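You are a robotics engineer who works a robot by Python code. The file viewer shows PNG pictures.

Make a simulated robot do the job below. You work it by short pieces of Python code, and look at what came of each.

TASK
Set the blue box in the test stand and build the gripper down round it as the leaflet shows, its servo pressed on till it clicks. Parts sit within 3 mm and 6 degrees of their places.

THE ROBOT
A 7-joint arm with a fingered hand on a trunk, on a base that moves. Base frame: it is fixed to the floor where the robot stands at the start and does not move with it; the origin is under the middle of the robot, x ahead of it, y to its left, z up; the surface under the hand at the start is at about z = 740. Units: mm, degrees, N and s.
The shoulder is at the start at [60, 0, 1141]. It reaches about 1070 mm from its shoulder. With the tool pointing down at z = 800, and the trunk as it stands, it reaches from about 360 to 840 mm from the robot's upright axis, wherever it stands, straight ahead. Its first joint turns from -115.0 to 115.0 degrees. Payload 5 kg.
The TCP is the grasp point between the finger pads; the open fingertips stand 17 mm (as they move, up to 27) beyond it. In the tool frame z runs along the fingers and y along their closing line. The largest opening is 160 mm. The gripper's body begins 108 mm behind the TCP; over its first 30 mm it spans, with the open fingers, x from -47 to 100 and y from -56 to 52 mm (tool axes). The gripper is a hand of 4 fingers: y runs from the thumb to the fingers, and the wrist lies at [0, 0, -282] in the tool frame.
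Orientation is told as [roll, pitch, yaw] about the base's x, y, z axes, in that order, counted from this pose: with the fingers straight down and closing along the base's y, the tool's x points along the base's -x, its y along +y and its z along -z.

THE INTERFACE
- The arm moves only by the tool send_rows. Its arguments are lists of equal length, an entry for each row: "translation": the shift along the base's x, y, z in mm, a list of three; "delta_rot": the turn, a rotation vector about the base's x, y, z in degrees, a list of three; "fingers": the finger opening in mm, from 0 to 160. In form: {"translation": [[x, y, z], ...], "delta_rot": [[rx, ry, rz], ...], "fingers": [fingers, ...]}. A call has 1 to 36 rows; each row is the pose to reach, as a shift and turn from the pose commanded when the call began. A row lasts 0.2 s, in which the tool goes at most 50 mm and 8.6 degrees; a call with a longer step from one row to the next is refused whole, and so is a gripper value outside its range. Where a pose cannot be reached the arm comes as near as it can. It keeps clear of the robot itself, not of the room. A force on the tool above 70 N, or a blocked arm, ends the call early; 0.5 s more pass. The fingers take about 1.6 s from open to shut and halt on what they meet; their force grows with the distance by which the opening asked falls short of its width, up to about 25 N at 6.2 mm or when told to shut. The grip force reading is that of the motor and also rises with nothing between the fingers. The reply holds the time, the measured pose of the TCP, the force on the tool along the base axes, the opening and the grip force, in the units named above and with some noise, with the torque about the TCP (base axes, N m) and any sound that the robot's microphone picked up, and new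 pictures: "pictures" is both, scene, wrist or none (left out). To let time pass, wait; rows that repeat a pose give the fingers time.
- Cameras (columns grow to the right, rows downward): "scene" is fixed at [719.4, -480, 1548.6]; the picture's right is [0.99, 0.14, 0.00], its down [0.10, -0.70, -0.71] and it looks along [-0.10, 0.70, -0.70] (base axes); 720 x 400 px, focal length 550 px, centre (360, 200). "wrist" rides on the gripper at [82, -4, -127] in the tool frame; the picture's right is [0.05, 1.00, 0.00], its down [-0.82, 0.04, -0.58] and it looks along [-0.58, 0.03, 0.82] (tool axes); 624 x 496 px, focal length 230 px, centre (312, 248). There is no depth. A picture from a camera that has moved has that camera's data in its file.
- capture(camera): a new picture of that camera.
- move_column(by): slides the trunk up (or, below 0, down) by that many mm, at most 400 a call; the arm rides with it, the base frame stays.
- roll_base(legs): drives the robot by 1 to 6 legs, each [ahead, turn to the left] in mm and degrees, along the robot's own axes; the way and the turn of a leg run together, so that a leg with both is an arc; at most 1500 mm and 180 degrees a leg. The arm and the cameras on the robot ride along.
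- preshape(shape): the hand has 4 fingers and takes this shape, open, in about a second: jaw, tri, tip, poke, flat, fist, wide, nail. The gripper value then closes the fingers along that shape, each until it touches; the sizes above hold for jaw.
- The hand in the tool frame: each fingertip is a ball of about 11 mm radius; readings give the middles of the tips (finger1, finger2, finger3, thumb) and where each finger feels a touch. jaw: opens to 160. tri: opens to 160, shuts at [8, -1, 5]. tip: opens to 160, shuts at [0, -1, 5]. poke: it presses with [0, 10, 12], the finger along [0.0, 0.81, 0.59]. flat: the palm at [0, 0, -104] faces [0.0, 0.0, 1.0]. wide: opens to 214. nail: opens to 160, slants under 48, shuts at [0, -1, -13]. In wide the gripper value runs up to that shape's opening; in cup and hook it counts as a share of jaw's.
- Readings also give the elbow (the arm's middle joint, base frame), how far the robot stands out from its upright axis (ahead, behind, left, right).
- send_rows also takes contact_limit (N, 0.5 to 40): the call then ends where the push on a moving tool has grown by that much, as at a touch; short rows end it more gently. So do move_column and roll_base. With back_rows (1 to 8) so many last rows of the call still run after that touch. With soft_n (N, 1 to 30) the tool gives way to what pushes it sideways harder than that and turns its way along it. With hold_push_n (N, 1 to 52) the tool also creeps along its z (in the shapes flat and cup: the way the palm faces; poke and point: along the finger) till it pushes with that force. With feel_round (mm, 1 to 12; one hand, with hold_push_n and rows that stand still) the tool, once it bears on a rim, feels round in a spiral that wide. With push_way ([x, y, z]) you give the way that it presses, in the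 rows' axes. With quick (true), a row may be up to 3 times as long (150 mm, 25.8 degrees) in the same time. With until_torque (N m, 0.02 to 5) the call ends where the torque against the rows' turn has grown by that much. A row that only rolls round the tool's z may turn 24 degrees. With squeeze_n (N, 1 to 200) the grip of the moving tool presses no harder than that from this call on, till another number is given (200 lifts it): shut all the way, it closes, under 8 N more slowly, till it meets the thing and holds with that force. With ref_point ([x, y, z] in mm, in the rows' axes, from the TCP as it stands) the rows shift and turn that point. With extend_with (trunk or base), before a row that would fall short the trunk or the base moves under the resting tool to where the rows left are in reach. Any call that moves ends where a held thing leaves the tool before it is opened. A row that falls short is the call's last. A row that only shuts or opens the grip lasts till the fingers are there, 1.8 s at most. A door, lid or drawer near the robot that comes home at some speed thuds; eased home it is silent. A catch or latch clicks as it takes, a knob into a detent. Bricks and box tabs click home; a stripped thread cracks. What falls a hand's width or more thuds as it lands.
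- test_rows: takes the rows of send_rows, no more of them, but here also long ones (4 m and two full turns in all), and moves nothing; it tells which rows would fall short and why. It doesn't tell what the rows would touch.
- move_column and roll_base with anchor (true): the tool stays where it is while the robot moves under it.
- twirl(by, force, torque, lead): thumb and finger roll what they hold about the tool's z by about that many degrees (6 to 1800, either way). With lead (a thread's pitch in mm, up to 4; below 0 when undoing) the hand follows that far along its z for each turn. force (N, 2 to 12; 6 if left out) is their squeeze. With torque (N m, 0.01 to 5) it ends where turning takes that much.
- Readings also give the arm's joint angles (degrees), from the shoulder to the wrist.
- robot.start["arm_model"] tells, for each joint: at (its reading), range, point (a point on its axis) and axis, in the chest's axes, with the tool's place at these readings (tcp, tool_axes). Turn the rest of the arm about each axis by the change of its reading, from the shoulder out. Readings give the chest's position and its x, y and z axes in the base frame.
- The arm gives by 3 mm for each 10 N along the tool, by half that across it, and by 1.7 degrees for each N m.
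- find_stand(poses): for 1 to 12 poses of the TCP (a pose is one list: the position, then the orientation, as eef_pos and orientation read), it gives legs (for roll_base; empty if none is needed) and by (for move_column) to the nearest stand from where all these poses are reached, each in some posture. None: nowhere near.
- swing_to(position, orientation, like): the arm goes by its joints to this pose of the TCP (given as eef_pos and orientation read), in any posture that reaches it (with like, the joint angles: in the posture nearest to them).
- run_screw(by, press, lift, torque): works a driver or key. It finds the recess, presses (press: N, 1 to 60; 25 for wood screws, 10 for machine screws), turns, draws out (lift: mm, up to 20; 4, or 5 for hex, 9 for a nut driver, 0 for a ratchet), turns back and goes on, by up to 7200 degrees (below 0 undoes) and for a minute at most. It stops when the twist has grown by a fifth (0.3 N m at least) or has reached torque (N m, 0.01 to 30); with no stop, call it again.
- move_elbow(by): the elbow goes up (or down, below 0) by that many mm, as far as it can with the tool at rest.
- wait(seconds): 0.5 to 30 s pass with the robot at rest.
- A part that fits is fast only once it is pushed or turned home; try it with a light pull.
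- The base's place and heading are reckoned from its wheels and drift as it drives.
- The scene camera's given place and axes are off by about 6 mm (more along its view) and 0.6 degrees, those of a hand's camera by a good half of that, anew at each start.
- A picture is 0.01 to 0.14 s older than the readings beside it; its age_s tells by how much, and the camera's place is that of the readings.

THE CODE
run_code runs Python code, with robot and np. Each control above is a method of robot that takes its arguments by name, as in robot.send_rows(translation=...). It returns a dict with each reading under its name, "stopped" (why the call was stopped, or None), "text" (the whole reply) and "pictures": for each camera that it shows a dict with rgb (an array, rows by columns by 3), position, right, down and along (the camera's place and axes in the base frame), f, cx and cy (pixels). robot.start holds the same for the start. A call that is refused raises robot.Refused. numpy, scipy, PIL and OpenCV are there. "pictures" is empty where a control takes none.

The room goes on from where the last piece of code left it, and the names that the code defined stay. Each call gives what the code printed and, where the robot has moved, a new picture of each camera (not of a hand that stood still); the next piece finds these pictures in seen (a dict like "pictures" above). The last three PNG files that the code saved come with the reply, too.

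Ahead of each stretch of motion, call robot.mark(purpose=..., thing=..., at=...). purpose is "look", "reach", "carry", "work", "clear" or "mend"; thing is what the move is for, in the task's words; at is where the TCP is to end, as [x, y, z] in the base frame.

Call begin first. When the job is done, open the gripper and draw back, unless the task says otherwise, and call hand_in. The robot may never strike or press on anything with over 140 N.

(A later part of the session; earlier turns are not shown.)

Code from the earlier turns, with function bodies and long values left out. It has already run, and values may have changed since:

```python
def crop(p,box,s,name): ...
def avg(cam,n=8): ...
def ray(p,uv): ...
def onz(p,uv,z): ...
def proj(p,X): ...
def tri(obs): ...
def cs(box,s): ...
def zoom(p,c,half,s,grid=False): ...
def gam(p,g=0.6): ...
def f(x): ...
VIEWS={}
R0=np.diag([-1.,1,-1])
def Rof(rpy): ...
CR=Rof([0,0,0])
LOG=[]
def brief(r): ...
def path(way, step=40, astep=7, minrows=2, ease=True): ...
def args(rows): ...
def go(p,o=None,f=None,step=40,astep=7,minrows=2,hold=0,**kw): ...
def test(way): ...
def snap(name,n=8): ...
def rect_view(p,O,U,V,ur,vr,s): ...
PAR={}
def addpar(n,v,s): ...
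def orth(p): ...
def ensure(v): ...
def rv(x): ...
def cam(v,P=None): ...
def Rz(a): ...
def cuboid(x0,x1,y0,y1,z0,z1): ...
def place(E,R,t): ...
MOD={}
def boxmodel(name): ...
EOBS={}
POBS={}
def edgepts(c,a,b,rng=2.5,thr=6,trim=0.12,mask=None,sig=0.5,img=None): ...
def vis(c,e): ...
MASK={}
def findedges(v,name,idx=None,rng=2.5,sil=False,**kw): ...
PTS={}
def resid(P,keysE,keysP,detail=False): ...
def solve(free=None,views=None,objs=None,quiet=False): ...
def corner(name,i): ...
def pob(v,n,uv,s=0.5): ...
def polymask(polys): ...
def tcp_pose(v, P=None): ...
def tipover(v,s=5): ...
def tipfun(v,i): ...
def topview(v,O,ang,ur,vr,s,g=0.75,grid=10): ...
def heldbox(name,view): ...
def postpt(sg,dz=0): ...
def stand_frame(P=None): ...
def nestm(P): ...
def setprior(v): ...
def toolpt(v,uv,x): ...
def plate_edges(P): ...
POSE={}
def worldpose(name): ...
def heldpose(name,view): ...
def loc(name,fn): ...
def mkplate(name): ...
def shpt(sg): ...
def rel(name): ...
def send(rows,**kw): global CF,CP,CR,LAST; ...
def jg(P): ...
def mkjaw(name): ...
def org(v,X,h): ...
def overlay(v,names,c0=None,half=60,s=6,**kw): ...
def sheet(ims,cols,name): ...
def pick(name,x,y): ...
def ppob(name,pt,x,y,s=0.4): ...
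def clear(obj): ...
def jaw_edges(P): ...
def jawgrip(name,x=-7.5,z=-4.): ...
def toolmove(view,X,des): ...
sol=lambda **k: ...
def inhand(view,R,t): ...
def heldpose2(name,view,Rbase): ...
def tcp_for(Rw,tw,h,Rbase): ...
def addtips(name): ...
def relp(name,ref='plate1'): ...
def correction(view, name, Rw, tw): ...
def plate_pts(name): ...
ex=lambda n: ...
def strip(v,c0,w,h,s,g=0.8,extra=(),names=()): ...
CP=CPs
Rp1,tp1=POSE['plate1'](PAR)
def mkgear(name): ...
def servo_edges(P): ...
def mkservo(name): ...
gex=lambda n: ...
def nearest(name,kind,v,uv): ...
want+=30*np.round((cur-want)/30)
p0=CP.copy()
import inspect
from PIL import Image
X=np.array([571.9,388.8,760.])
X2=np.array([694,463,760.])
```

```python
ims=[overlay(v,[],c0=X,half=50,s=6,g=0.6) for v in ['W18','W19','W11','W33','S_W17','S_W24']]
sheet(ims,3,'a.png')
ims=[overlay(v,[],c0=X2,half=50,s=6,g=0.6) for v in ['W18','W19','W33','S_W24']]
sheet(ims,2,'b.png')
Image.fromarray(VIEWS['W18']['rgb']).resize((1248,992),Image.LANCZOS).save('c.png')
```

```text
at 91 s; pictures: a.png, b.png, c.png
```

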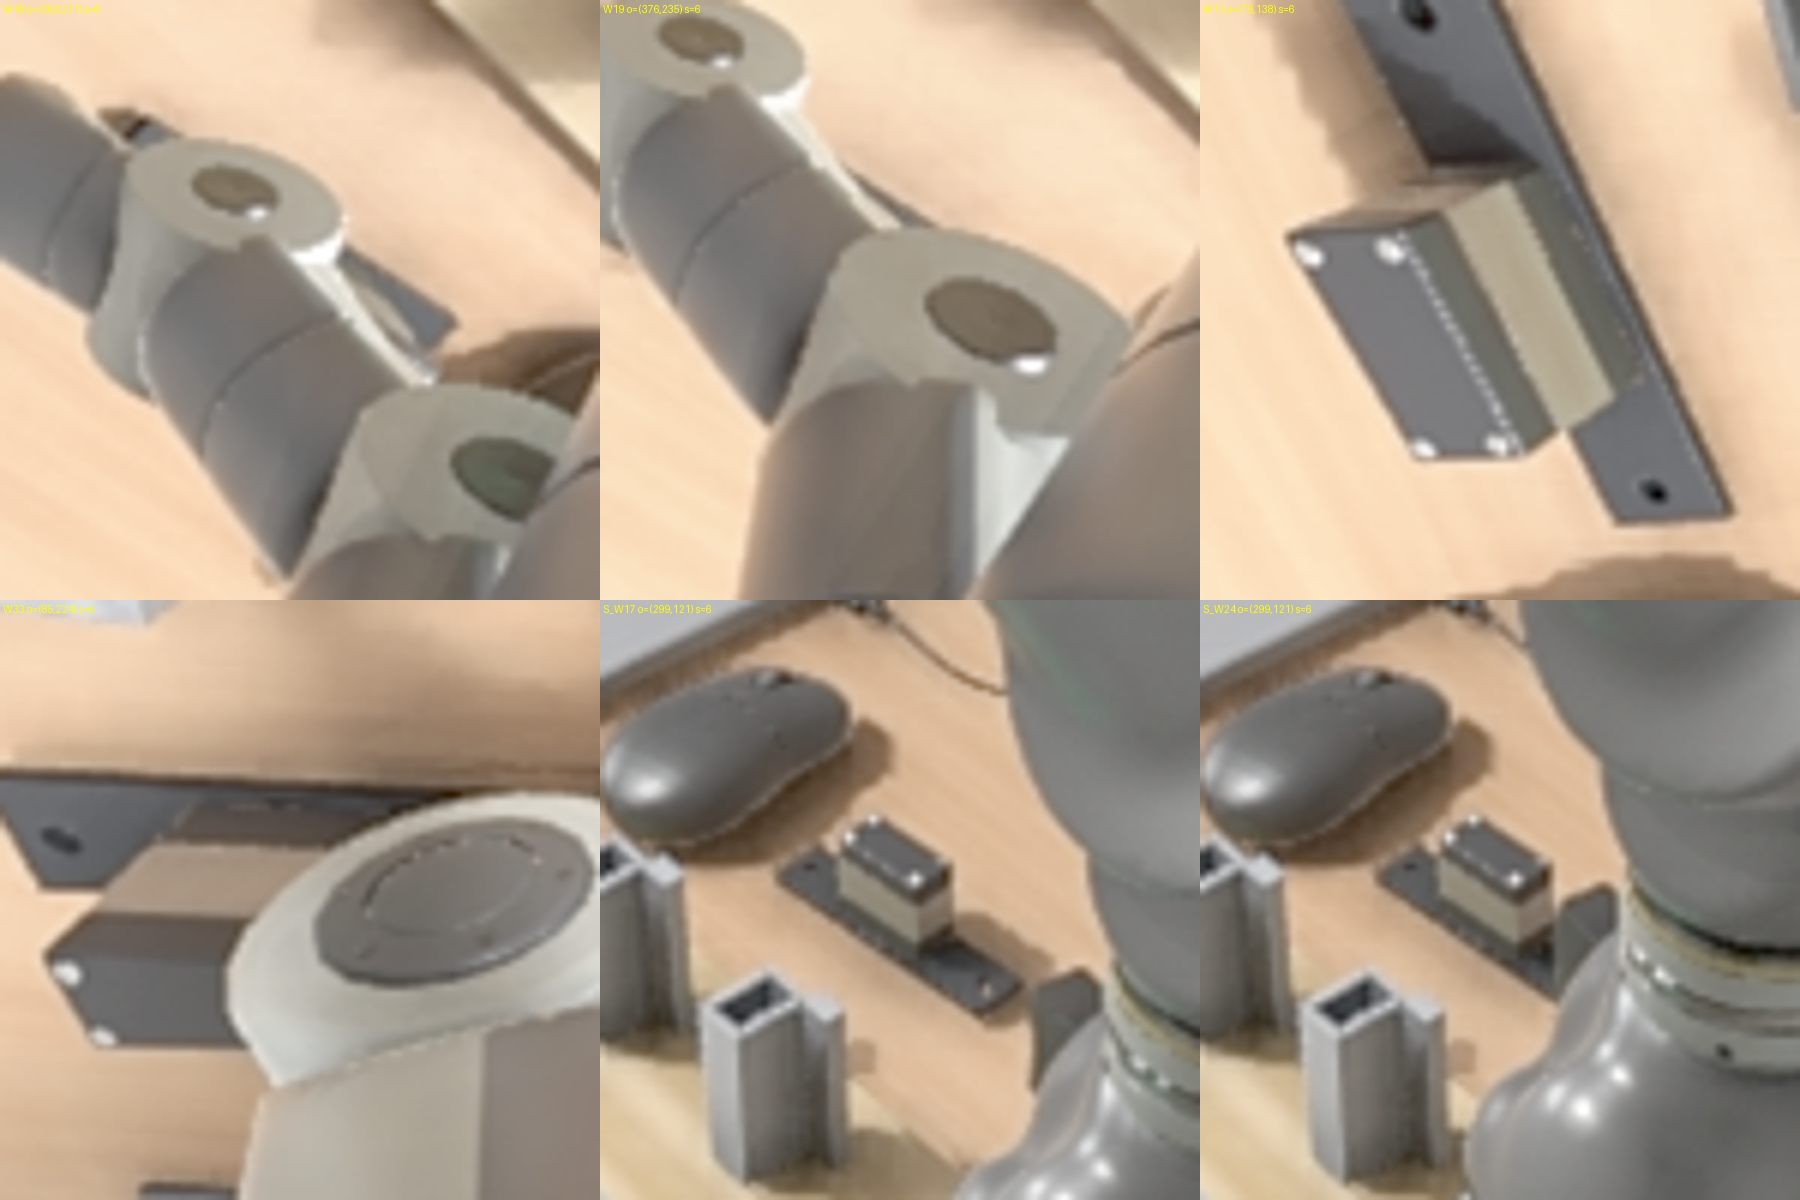

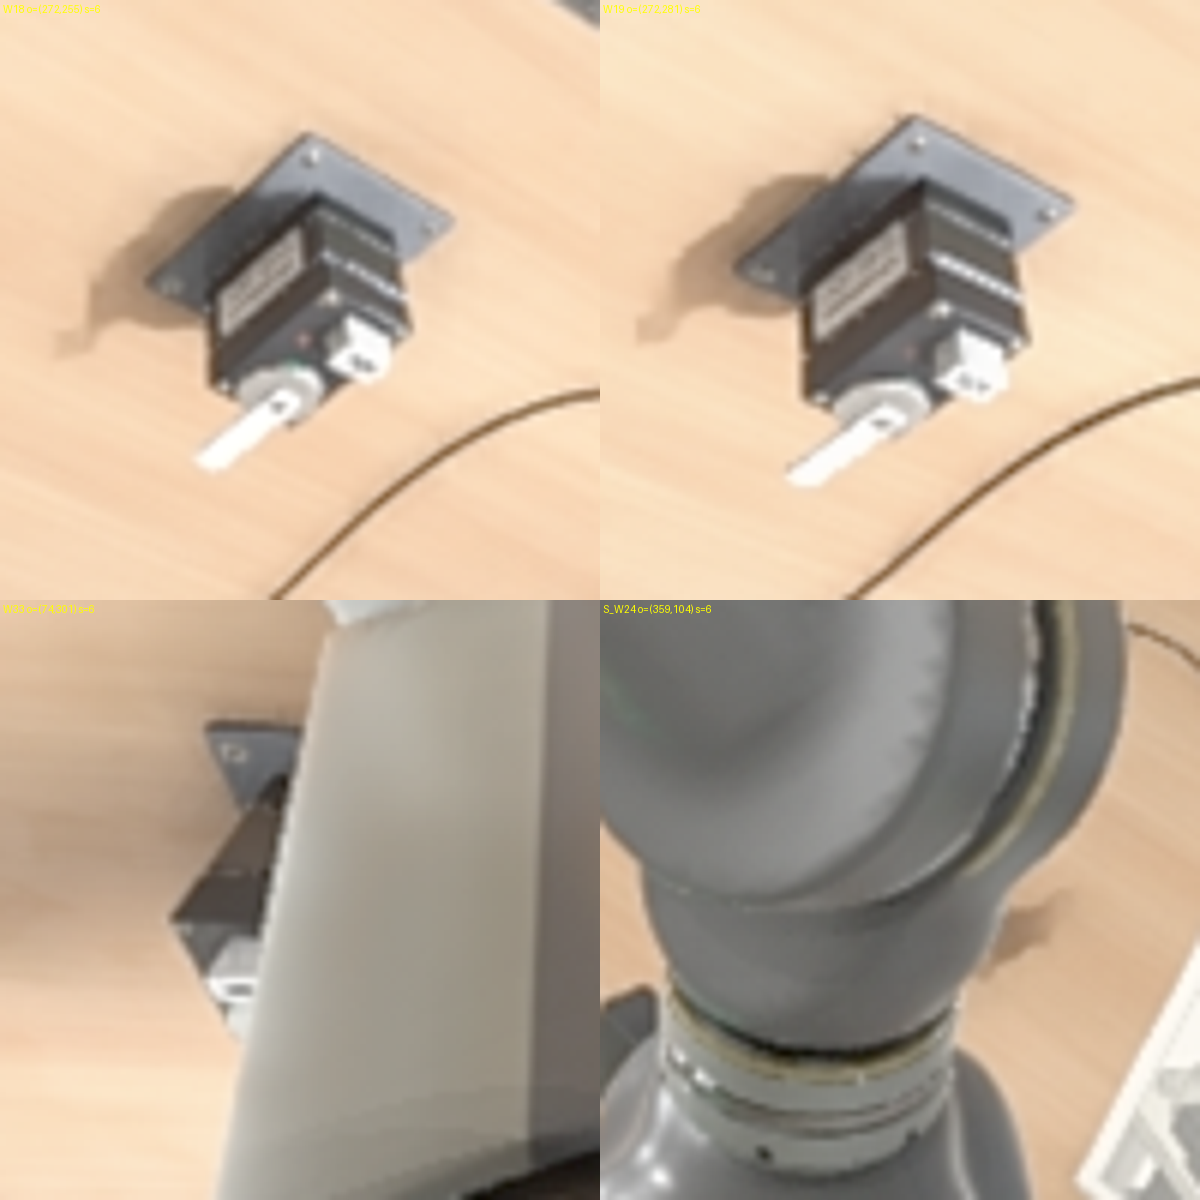

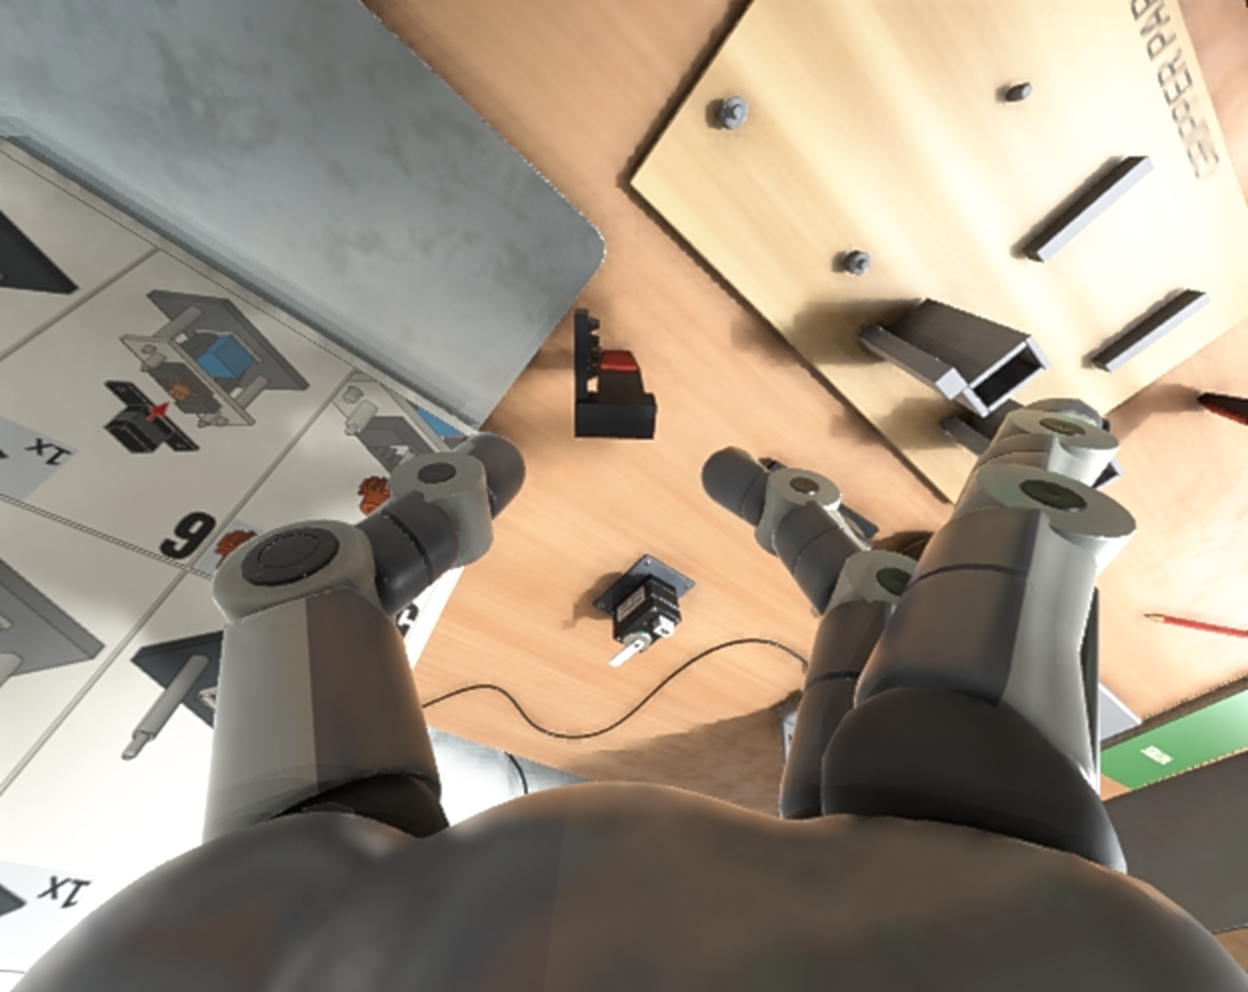

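```python
print(LAST['text'])
ims=[overlay(v,[],c0=X2+[0,0,5],half=35,s=8,g=0.7) for v in ['W18','W19','W2','W1','S','S_W34']]
sheet(ims,3,'a.png')
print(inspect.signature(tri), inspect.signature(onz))
```

```text
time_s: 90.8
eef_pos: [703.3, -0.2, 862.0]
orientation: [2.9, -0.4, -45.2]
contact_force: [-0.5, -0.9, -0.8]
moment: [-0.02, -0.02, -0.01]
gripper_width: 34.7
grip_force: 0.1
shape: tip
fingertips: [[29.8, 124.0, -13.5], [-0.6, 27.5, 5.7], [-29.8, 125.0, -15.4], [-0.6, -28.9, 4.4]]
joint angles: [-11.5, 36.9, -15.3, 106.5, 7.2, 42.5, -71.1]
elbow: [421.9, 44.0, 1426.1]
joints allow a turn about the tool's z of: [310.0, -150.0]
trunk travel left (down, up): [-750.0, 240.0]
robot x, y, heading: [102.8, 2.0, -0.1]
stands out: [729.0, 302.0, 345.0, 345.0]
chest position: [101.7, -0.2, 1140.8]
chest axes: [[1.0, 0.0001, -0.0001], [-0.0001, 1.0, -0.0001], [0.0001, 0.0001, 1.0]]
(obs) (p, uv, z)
at 91 s; pictures: a.png
```

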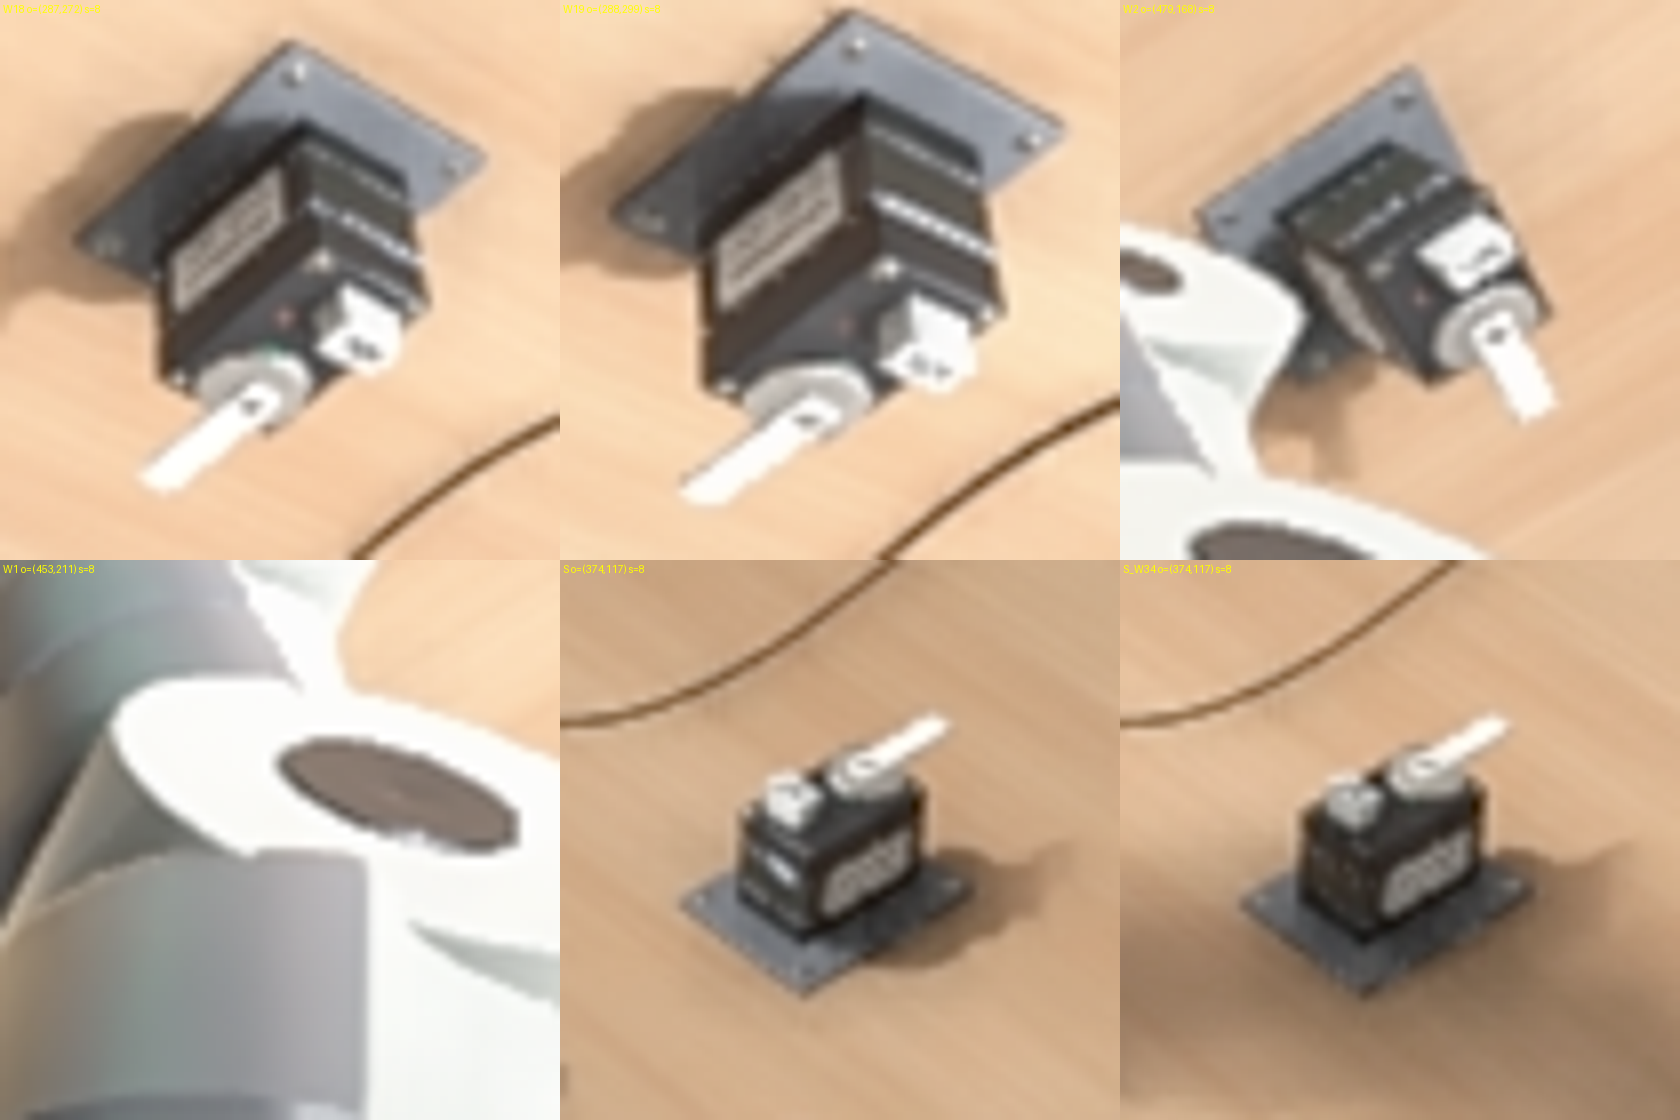

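```python
def T(*xy):
    obs=[]
    for x,y in xy:
        v,uv=pick('a.png',x,y); obs.append((cam(v),uv))
    return tri(obs)
Rt=Rof([0,0,-36.1]).as_matrix()@R0; S0=np.array([571.9,388.8,0])
for n,xy in dict(horn_axis=[(252,405),(805,418),(1497,335),(868,765)],horn_tip=[(152,487),(693,500),(1540,415),(940,720)],plug=[(365,347),(932,368),(1480,260),(792,790)],c1=[(322,262),(888,266),(1380,268),(815,848)],b1=[(292,38),(850,8),(1195,215),(805,995)]).items():
    r=T(*xy); p=r[0] if isinstance(r,tuple) else r
    print(n,r,(Rt.T@(p-S0))[:2])
for l in LOG[-40:]:
    d=l[2]; print(d['time_s'],d['shape'],d['gripper_width'],d['grip_force'],d['fingertips'])
```

```text
horn_axis (array([700.49, 478.13, 780.53]), [array([-0.03,  0.18]), array([0.15, 0.21]), array([-0.03, -0.12]), array([0.12, 0.18])]) [-51.27 147.94]
horn_tip (array([719.63, 498.87, 781.94]), [array([0.19, 0.18]), array([0.44, 0.4 ]), array([-0.1 , -0.19]), array([0.48, 0.26])]) [-54.52 175.98]
plug (array([680.67, 458.52, 785.13]), [array([-0.14,  0.45]), array([0.07, 0.12]), array([-0.17, -0.15]), array([-0.02,  0.19])]) [-46.8  120.42]
c1 (array([687.45, 446.22, 775.65]), [array([-0.25,  0.14]), array([-0.59,  0.52]), array([-0.1 , -0.08]), array([-0.52,  0.21])]) [-59.53 114.48]
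b1 (array([689.52, 425.3 , 741.04]), [array([-0.12,  0.43]), array([0.05, 0.3 ]), array([-0.28, -0.06]), array([-0.11,  0.24])]) [-73.53  98.79]
5.0 tri 102.4 0.3 [[30.1, 61.6, 5.6], [0.0, 61.0, 6.1], [-30.2, 120.1, -10.5], [0.2, -63.5, 3.3]]
6.7 tri 63.4 0.1 [[30.6, 42.0, 5.6], [-0.2, 42.0, 6.1], [-30.9, 120.4, -10.0], [-0.7, -43.2, 3.5]]
8.1 tri 55.9 0.0 [[30.1, 39.3, 7.0], [0.3, 37.9, 6.2], [-30.4, 121.8, -12.3], [-0.1, -40.0, 4.0]]
9.6 tri 34.9 10.8 [[29.5, 20.8, 4.3], [0.6, 29.6, 5.6], [-30.1, 112.1, -5.3], [-0.1, -28.0, 2.9]]
12.3 tri 33.4 1.4 [[29.9, 25.4, 5.2], [-0.1, 30.4, 6.6], [-29.8, 111.4, -4.0], [0.4, -30.4, 4.1]]
13.8 tri 34.4 4.2 [[30.0, 26.4, 6.4], [-0.1, 30.4, 6.6], [-29.2, 120.8, -11.3], [0.4, -30.4, 4.1]]
15.5 tri 34.0 3.7 [[29.9, 24.7, 5.4], [-0.1, 30.4, 6.6], [-30.4, 103.3, 0.3], [0.4, -30.4, 4.1]]
17.9 tri 62.8 0.1 [[30.0, 42.5, 6.0], [0.6, 42.0, 6.3], [-30.2, 125.5, -14.9], [-0.4, -44.3, 3.7]]
24.3 jaw 71.9 0.1 [[30.5, 47.4, 5.7], [-0.5, 46.9, 6.7], [-30.6, 47.4, 6.5], [0.0, -48.2, 4.0]]
25.8 jaw 65.7 0.1 [[29.9, 44.6, 5.6], [0.1, 44.4, 6.3], [-30.5, 43.4, 5.3], [-0.3, -45.5, 4.2]]
27.1 jaw 62.4 0.1 [[30.2, 41.7, 7.4], [-0.3, 42.0, 5.8], [-30.0, 41.8, 5.3], [0.1, -43.2, 4.1]]
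28.5 jaw 47.3 16.1 [[29.6, 34.0, 6.0], [0.1, 34.5, 6.1], [-30.0, 33.6, 6.1], [-0.5, -36.1, 3.9]]
32.5 jaw 47.3 15.6 [[29.6, 34.0, 6.0], [0.1, 34.5, 6.1], [-30.0, 33.6, 6.1], [-0.5, -36.1, 3.9]]
35.1 jaw 47.6 16.0 [[29.6, 34.0, 6.0], [0.1, 34.5, 6.1], [-30.0, 33.6, 6.1], [-0.5, -36.1, 3.9]]
36.2 jaw 64.5 0.0 [[29.6, 42.4, 5.4], [-0.2, 43.2, 6.6], [-29.5, 42.8, 5.9], [-0.5, -44.8, 4.2]]
37.6 jaw 68.7 0.0 [[30.6, 45.1, 5.3], [-0.5, 44.5, 5.7], [-30.2, 45.1, 5.9], [0.5, -46.5, 3.5]]
41.0 tip 60.1 5.3 [[29.7, 121.2, -12.0], [0.4, 40.2, 6.5], [-30.5, 124.5, -15.1], [-0.5, -42.8, 4.6]]
42.5 tip 48.1 0.2 [[29.4, 123.8, -14.6], [-1.0, 33.9, 5.1], [-30.5, 124.5, -15.1], [0.3, -35.8, 4.4]]
44.0 tip 31.8 11.7 [[29.0, 113.3, -4.7], [0.1, 22.7, 6.3], [-30.5, 112.5, -4.8], [-0.3, -28.1, 2.7]]
47.7 tip 31.9 11.9 [[30.0, 94.9, 3.7], [0.2, 24.1, 5.9], [-30.1, 95.2, 3.8], [-0.3, -28.1, 2.7]]
51.5 tip 31.9 12.1 [[30.0, 94.9, 3.7], [0.2, 24.1, 5.9], [-30.1, 95.2, 3.8], [-0.3, -28.1, 2.7]]
53.0 tip 45.3 0.0 [[30.4, 120.5, -12.1], [0.6, 32.6, 6.0], [-29.4, 123.7, -15.3], [0.1, -34.3, 3.9]]
54.2 tip 52.3 0.1 [[29.3, 125.6, -15.4], [0.1, 36.1, 6.2], [-30.3, 124.1, -14.7], [-1.0, -37.7, 3.7]]
58.0 tip 55.9 0.1 [[29.3, 125.6, -15.4], [-0.3, 38.2, 6.6], [-30.3, 124.1, -14.7], [0.2, -39.3, 4.7]]
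59.7 tip 48.4 0.1 [[29.9, 123.1, -12.4], [-0.3, 34.7, 5.0], [-30.2, 123.3, -13.4], [0.0, -35.7, 3.7]]
60.9 tip 32.1 12.3 [[30.2, 124.4, -14.0], [0.2, 24.1, 4.5], [-30.4, 123.8, -14.0], [0.2, -28.8, 4.3]]
65.9 tip 32.2 12.1 [[29.9, 109.0, -1.5], [0.1, 22.9, 4.6], [-29.3, 108.7, -1.4], [-0.4, -27.9, 3.2]]
68.1 tip 32.2 12.0 [[29.9, 109.0, -1.5], [0.1, 22.9, 4.6], [-29.3, 108.7, -1.4], [-0.4, -27.9, 3.2]]
70.8 tip 31.8 11.9 [[30.6, 101.7, 2.4], [0.1, 22.9, 4.6], [-29.9, 102.4, 2.7], [-0.4, -27.9, 3.2]]
71.5 tip 35.9 0.0 [[29.7, 103.9, 1.7], [0.2, 25.8, 6.0], [-29.9, 102.4, 2.7], [0.4, -30.4, 4.2]]
72.9 tip 51.6 0.1 [[30.5, 124.2, -15.1], [-0.2, 35.4, 6.1], [-29.8, 119.6, -11.8], [0.3, -38.3, 4.5]]
77.0 tip 39.2 0.2 [[29.6, 124.8, -14.9], [-0.3, 30.5, 6.9], [-29.5, 123.5, -14.1], [-0.4, -33.0, 5.0]]
78.3 tip 35.8 0.1 [[29.6, 124.8, -14.9], [-0.1, 29.0, 6.1], [-30.1, 124.7, -15.3], [-0.5, -32.1, 4.1]]
80.2 tip 17.6 6.0 [[30.5, 115.0, -5.7], [0.1, 14.9, 4.6], [-30.3, 115.8, -7.8], [0.1, -21.5, 2.8]]
82.3 tip 15.2 7.7 [[29.7, 97.5, 3.7], [-0.4, 14.1, 5.1], [-30.1, 95.2, 4.0], [0.5, -19.6, 2.7]]
86.7 tip 14.8 8.7 [[30.7, 94.8, 3.6], [-0.4, 14.1, 5.1], [-30.1, 95.2, 4.0], [0.5, -19.6, 2.7]]
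89.0 tip 13.9 8.9 [[30.7, 94.8, 3.6], [-0.4, 14.1, 5.1], [-30.1, 95.2, 4.0], [0.5, -19.6, 2.7]]
90.8 tip 34.7 0.1 [[29.8, 124.0, -13.5], [-0.6, 27.5, 5.7], [-29.8, 125.0, -15.4], [-0.6, -28.9, 4.4]]
at 91 s; pictures: none, as the robot has not moved
```

```python
print(PAR['gg'], PAR['v_W39'])
print([k for k in POBS if k[0] in('W39','S_W39','W38')],[k for k in EOBS if k[0] in('W39','S_W39')])
G=np.array([700.87,-0.43,843.])
ims=[overlay('W39',[],c0=G,half=35,s=12,g=0.7,extra=gex('g1')),overlay('W39',[],c0=G,half=35,s=12,g=0.7),overlay('S_W39',[],c0=G,half=21,s=20,g=0.7,extra=gex('g1')),overlay('S_W39',[],c0=G,half=21,s=20,g=0.7)]
sheet(ims,2,'a.png')
```

```text
[17.81  7.74 13.72  7.7 ] [-1.04  0.09 -1.35  0.    0.    0.  ]
[] []
at 91 s; pictures: a.png
```

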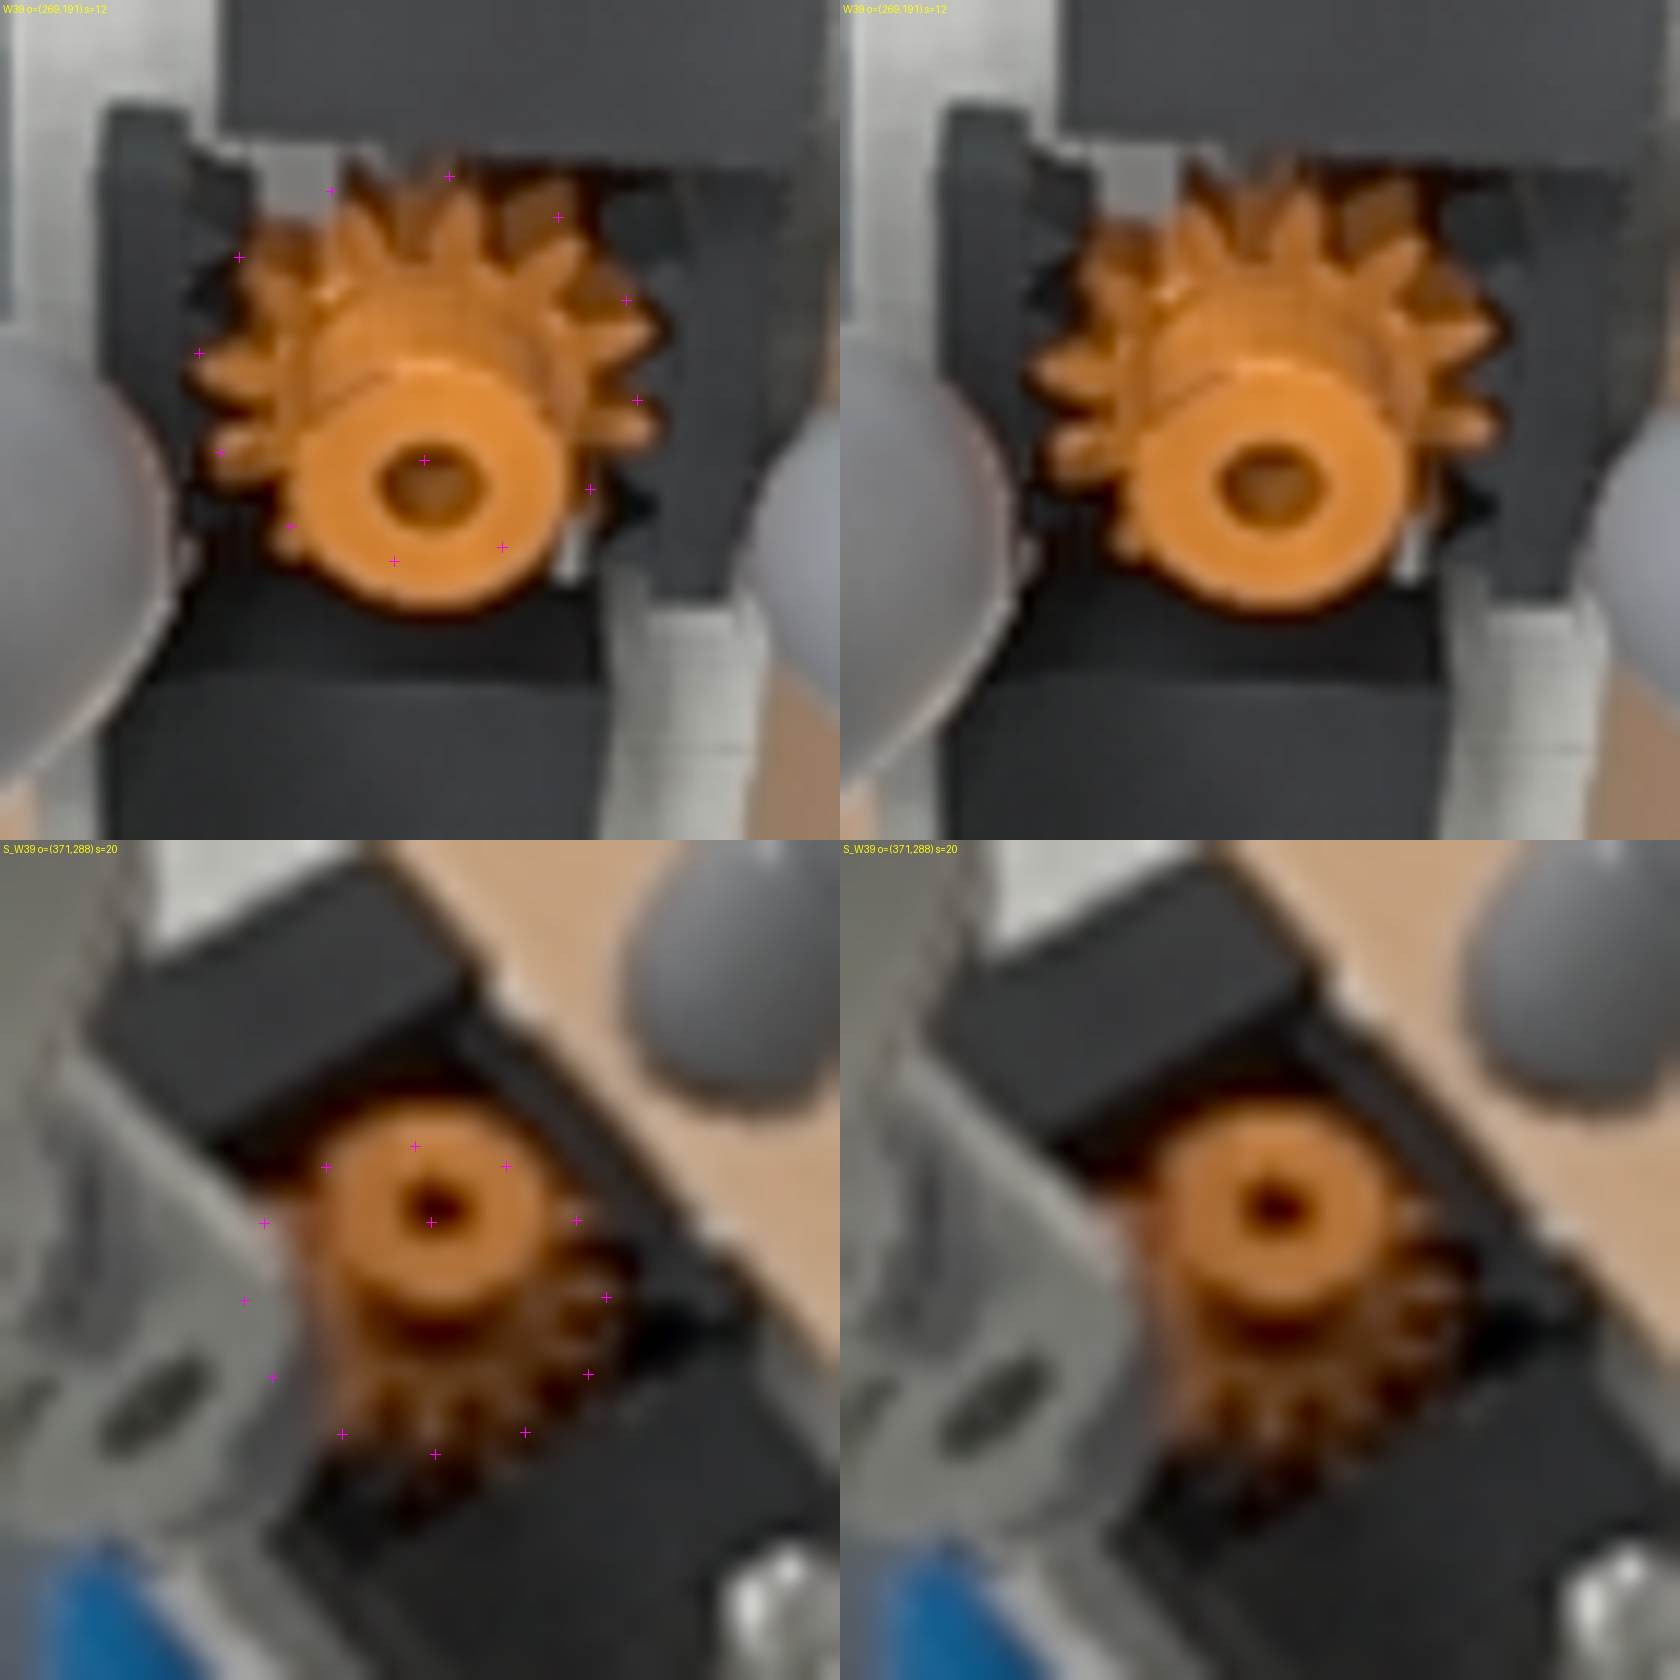

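```python
ppob('a.png','g1.top',1272,486,0.25); ppob('a.png','g1.top',1275,1208,0.25)
print([k for k in POBS if k[0] in('W38','W37','W32')],[k for k in EOBS if k[0] in('W38','W37')])
ims=[overlay('W39',['plate1','j1','j2'],c0=[700.87,-0.43,829.],half=95,s=5,g=0.9,extra=ex('plate1')+[PTS['posts.1'](PAR),PTS['posts.2'](PAR)]),overlay('W39',[],c0=[700.87,-0.43,829.],half=95,s=5,g=1.0)]
sheet(ims,2,'b.png')
```

```text
[('W32', 'posts.1'), ('W32', 'plate1.stm'), ('W32', 'plate1.shm'), ('W32', 'plate1.ax'), ('W32', 'plate1.19'), ('W32', 'plate1.13'), ('W32', 'plate1.1'), ('W32', 'plate1.2'), ('W32', 'j1.0'), ('W32', 'j1.3'), ('W32', 'j1.1'), ('W32', 'j1.26'), ('W32', 'j1.25'), ('W32', 'j1.4'), ('W32', 'j1.7'), ('W32', 'j2.2'), ('W32', 'j2.1'), ('W32', 'j2.0'), ('W32', 'j2.3'), ('W32', 'j2.5'), ('W32', 'j2.30'), ('W32', 'j2.29'), ('W37', 'hg37.top'), ('W37', 'hg37.b7'), ('W37', 'hg37.b8'), ('W37', 'hg37.b6'), ('W37', 'hg37.b9'), ('W37', 'posts.1'), ('W37', 'plate1.stm'), ('W37', 'plate1.shm'), ('W37', 'plate1.stp'), ('W37', 'plate1.2'), ('W37', 'j1.0'), ('W37', 'j1.3'), ('W37', 'j1.1'), ('W37', 'j1.4'), ('W37', 'j1.7'), ('W37', 'j2.0'), ('W37', 'j2.30'), ('W37', 'j2.29')] [('W37', 'plate1', 15), ('W37', 'plate1', 0), ('W37', 'plate1', 2)]
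at 91 s; pictures: b.png
```

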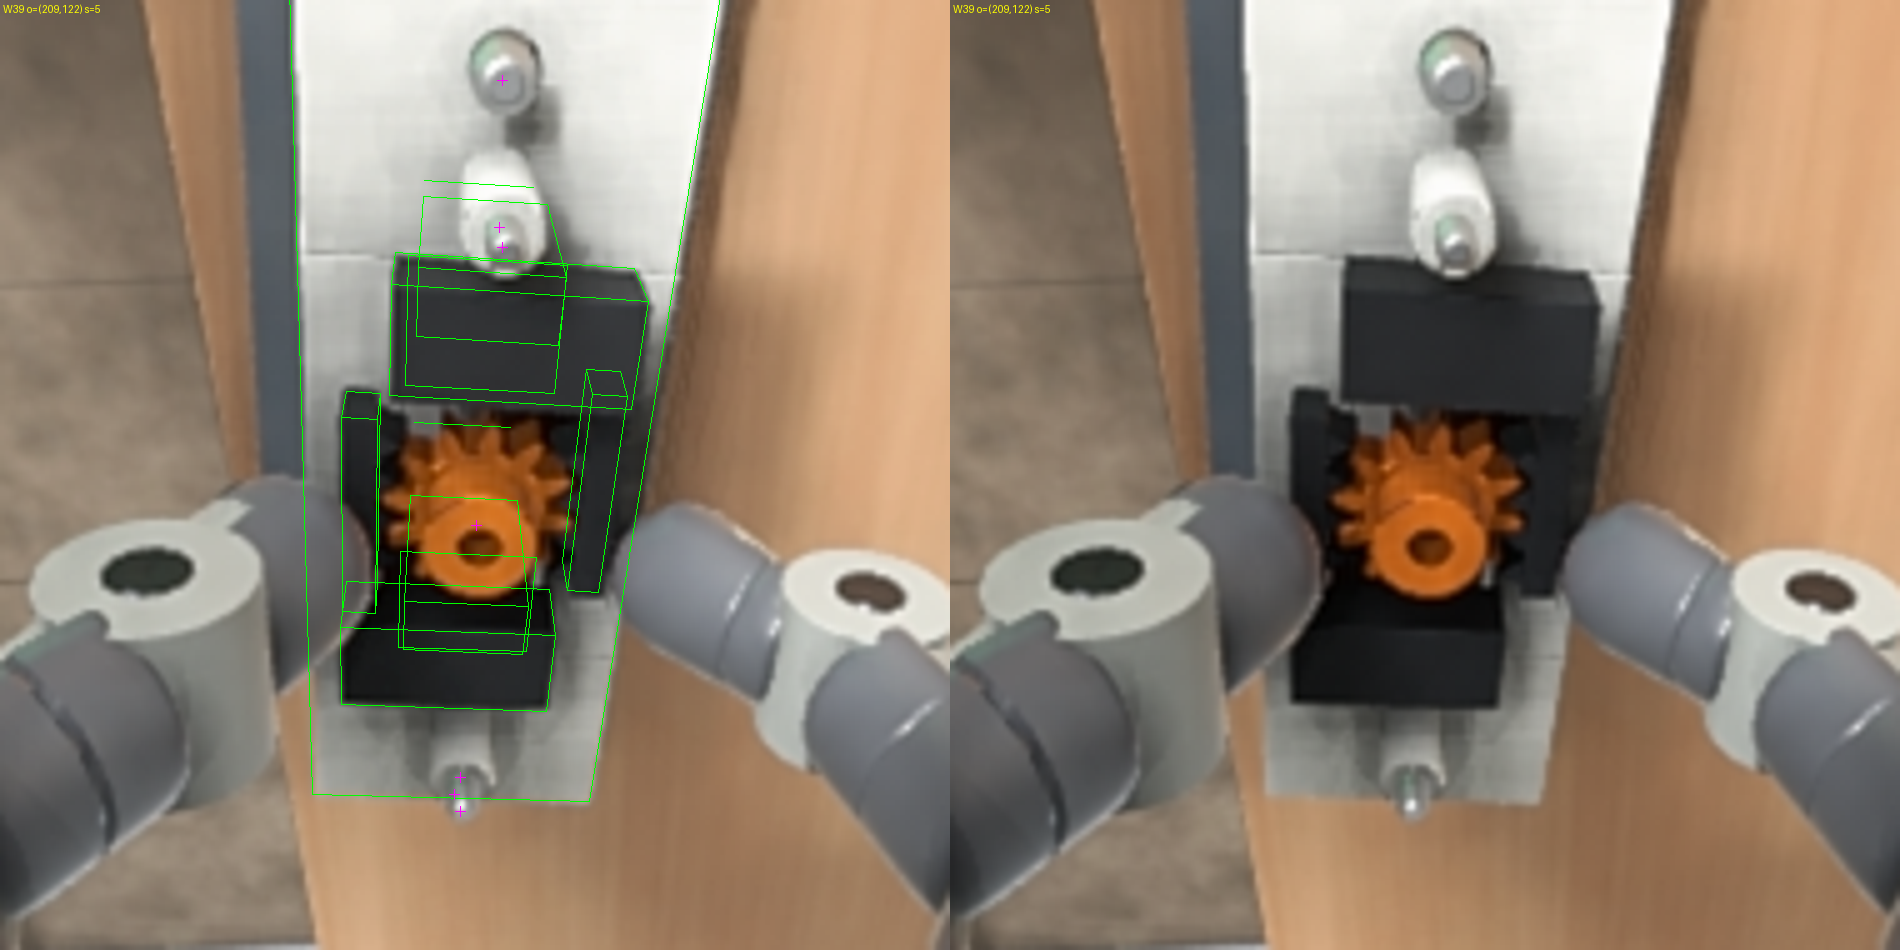

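```python
ppob('b.png','plate1.stm',1456,249,0.3); ppob('b.png','plate1.shm',1453,230,0.4); ppob('b.png','posts.1',1456,83,0.3); ppob('b.png','plate1.stp',1411,813,0.5)
MASK['W39']=polymask([[(200,215),(287,215),(287,262),(200,300)],[(330,220),(420,220),(420,300),(350,275),(330,250)],[(292,268),(312,268),(312,292),(292,292)]])
E=MOD['plate1'](PAR)
findedges('W39','plate1',idx=[0,2,15],rng=2)
for n,(x,y) in {'t0':(0,0)}.items(): pass
solve(['v_W39','g1'],views=['W39','S_W39'],objs=['plate1','posts','g1'])
print(relp('g1'))
```

```text
v_W39 [-1.36 -0.04 -1.35 -0.02  0.05  0.05] +- [0.27 0.28 0.34 0.1  0.1  0.08]
g1 [701.06  -0.53 849.57 -81.05] +- [0.23 0.21 0.41 8.  ]
cost 18.09238661354317 bad: []
(array([ 0.21,  0.07, 20.41]), array([  0. ,   0. , -33.8]))
at 91 s; pictures: none, as the robot has not moved
```

```python
A=np.array([700.87,-0.43,835.])
print(PAR['g0'],PAR['board'],PAR['pg'],PAR['pp'],PAR['jg'])
ims=[overlay(v,[],c0=A,half=25,s=12,g=1.3) for v in ['W17','W21','W24','W32','W37']]+[overlay('W11',[],c0=POSE['plate0'](PAR)[1]+[0,0,6],half=25,s=12,g=1.3)]
sheet(ims,3,'a.png')
ims=[overlay(v,[],c0=A,half=15,s=20,g=1.0) for v in ['S_W17','S_W24','S_W32','S_W37','S_W38','S_W39']]
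sheet(ims,3,'b.png')
```

```text
[396.34 416.81 758.51  22.91] [522.8  230.45 746.68 -41.41 300.13 180.29   8.  ] [137.2   52.42   8.    23.94  19.18  22.07  58.68] [14.98 44.13 28.35 20.62] [ 15.22 -13.48  19.64  12.88   3.46  13.37  20.42  78.56  32.98  14.63   8.67   8.24  20.  ]
at 91 s; pictures: a.png, b.png
```

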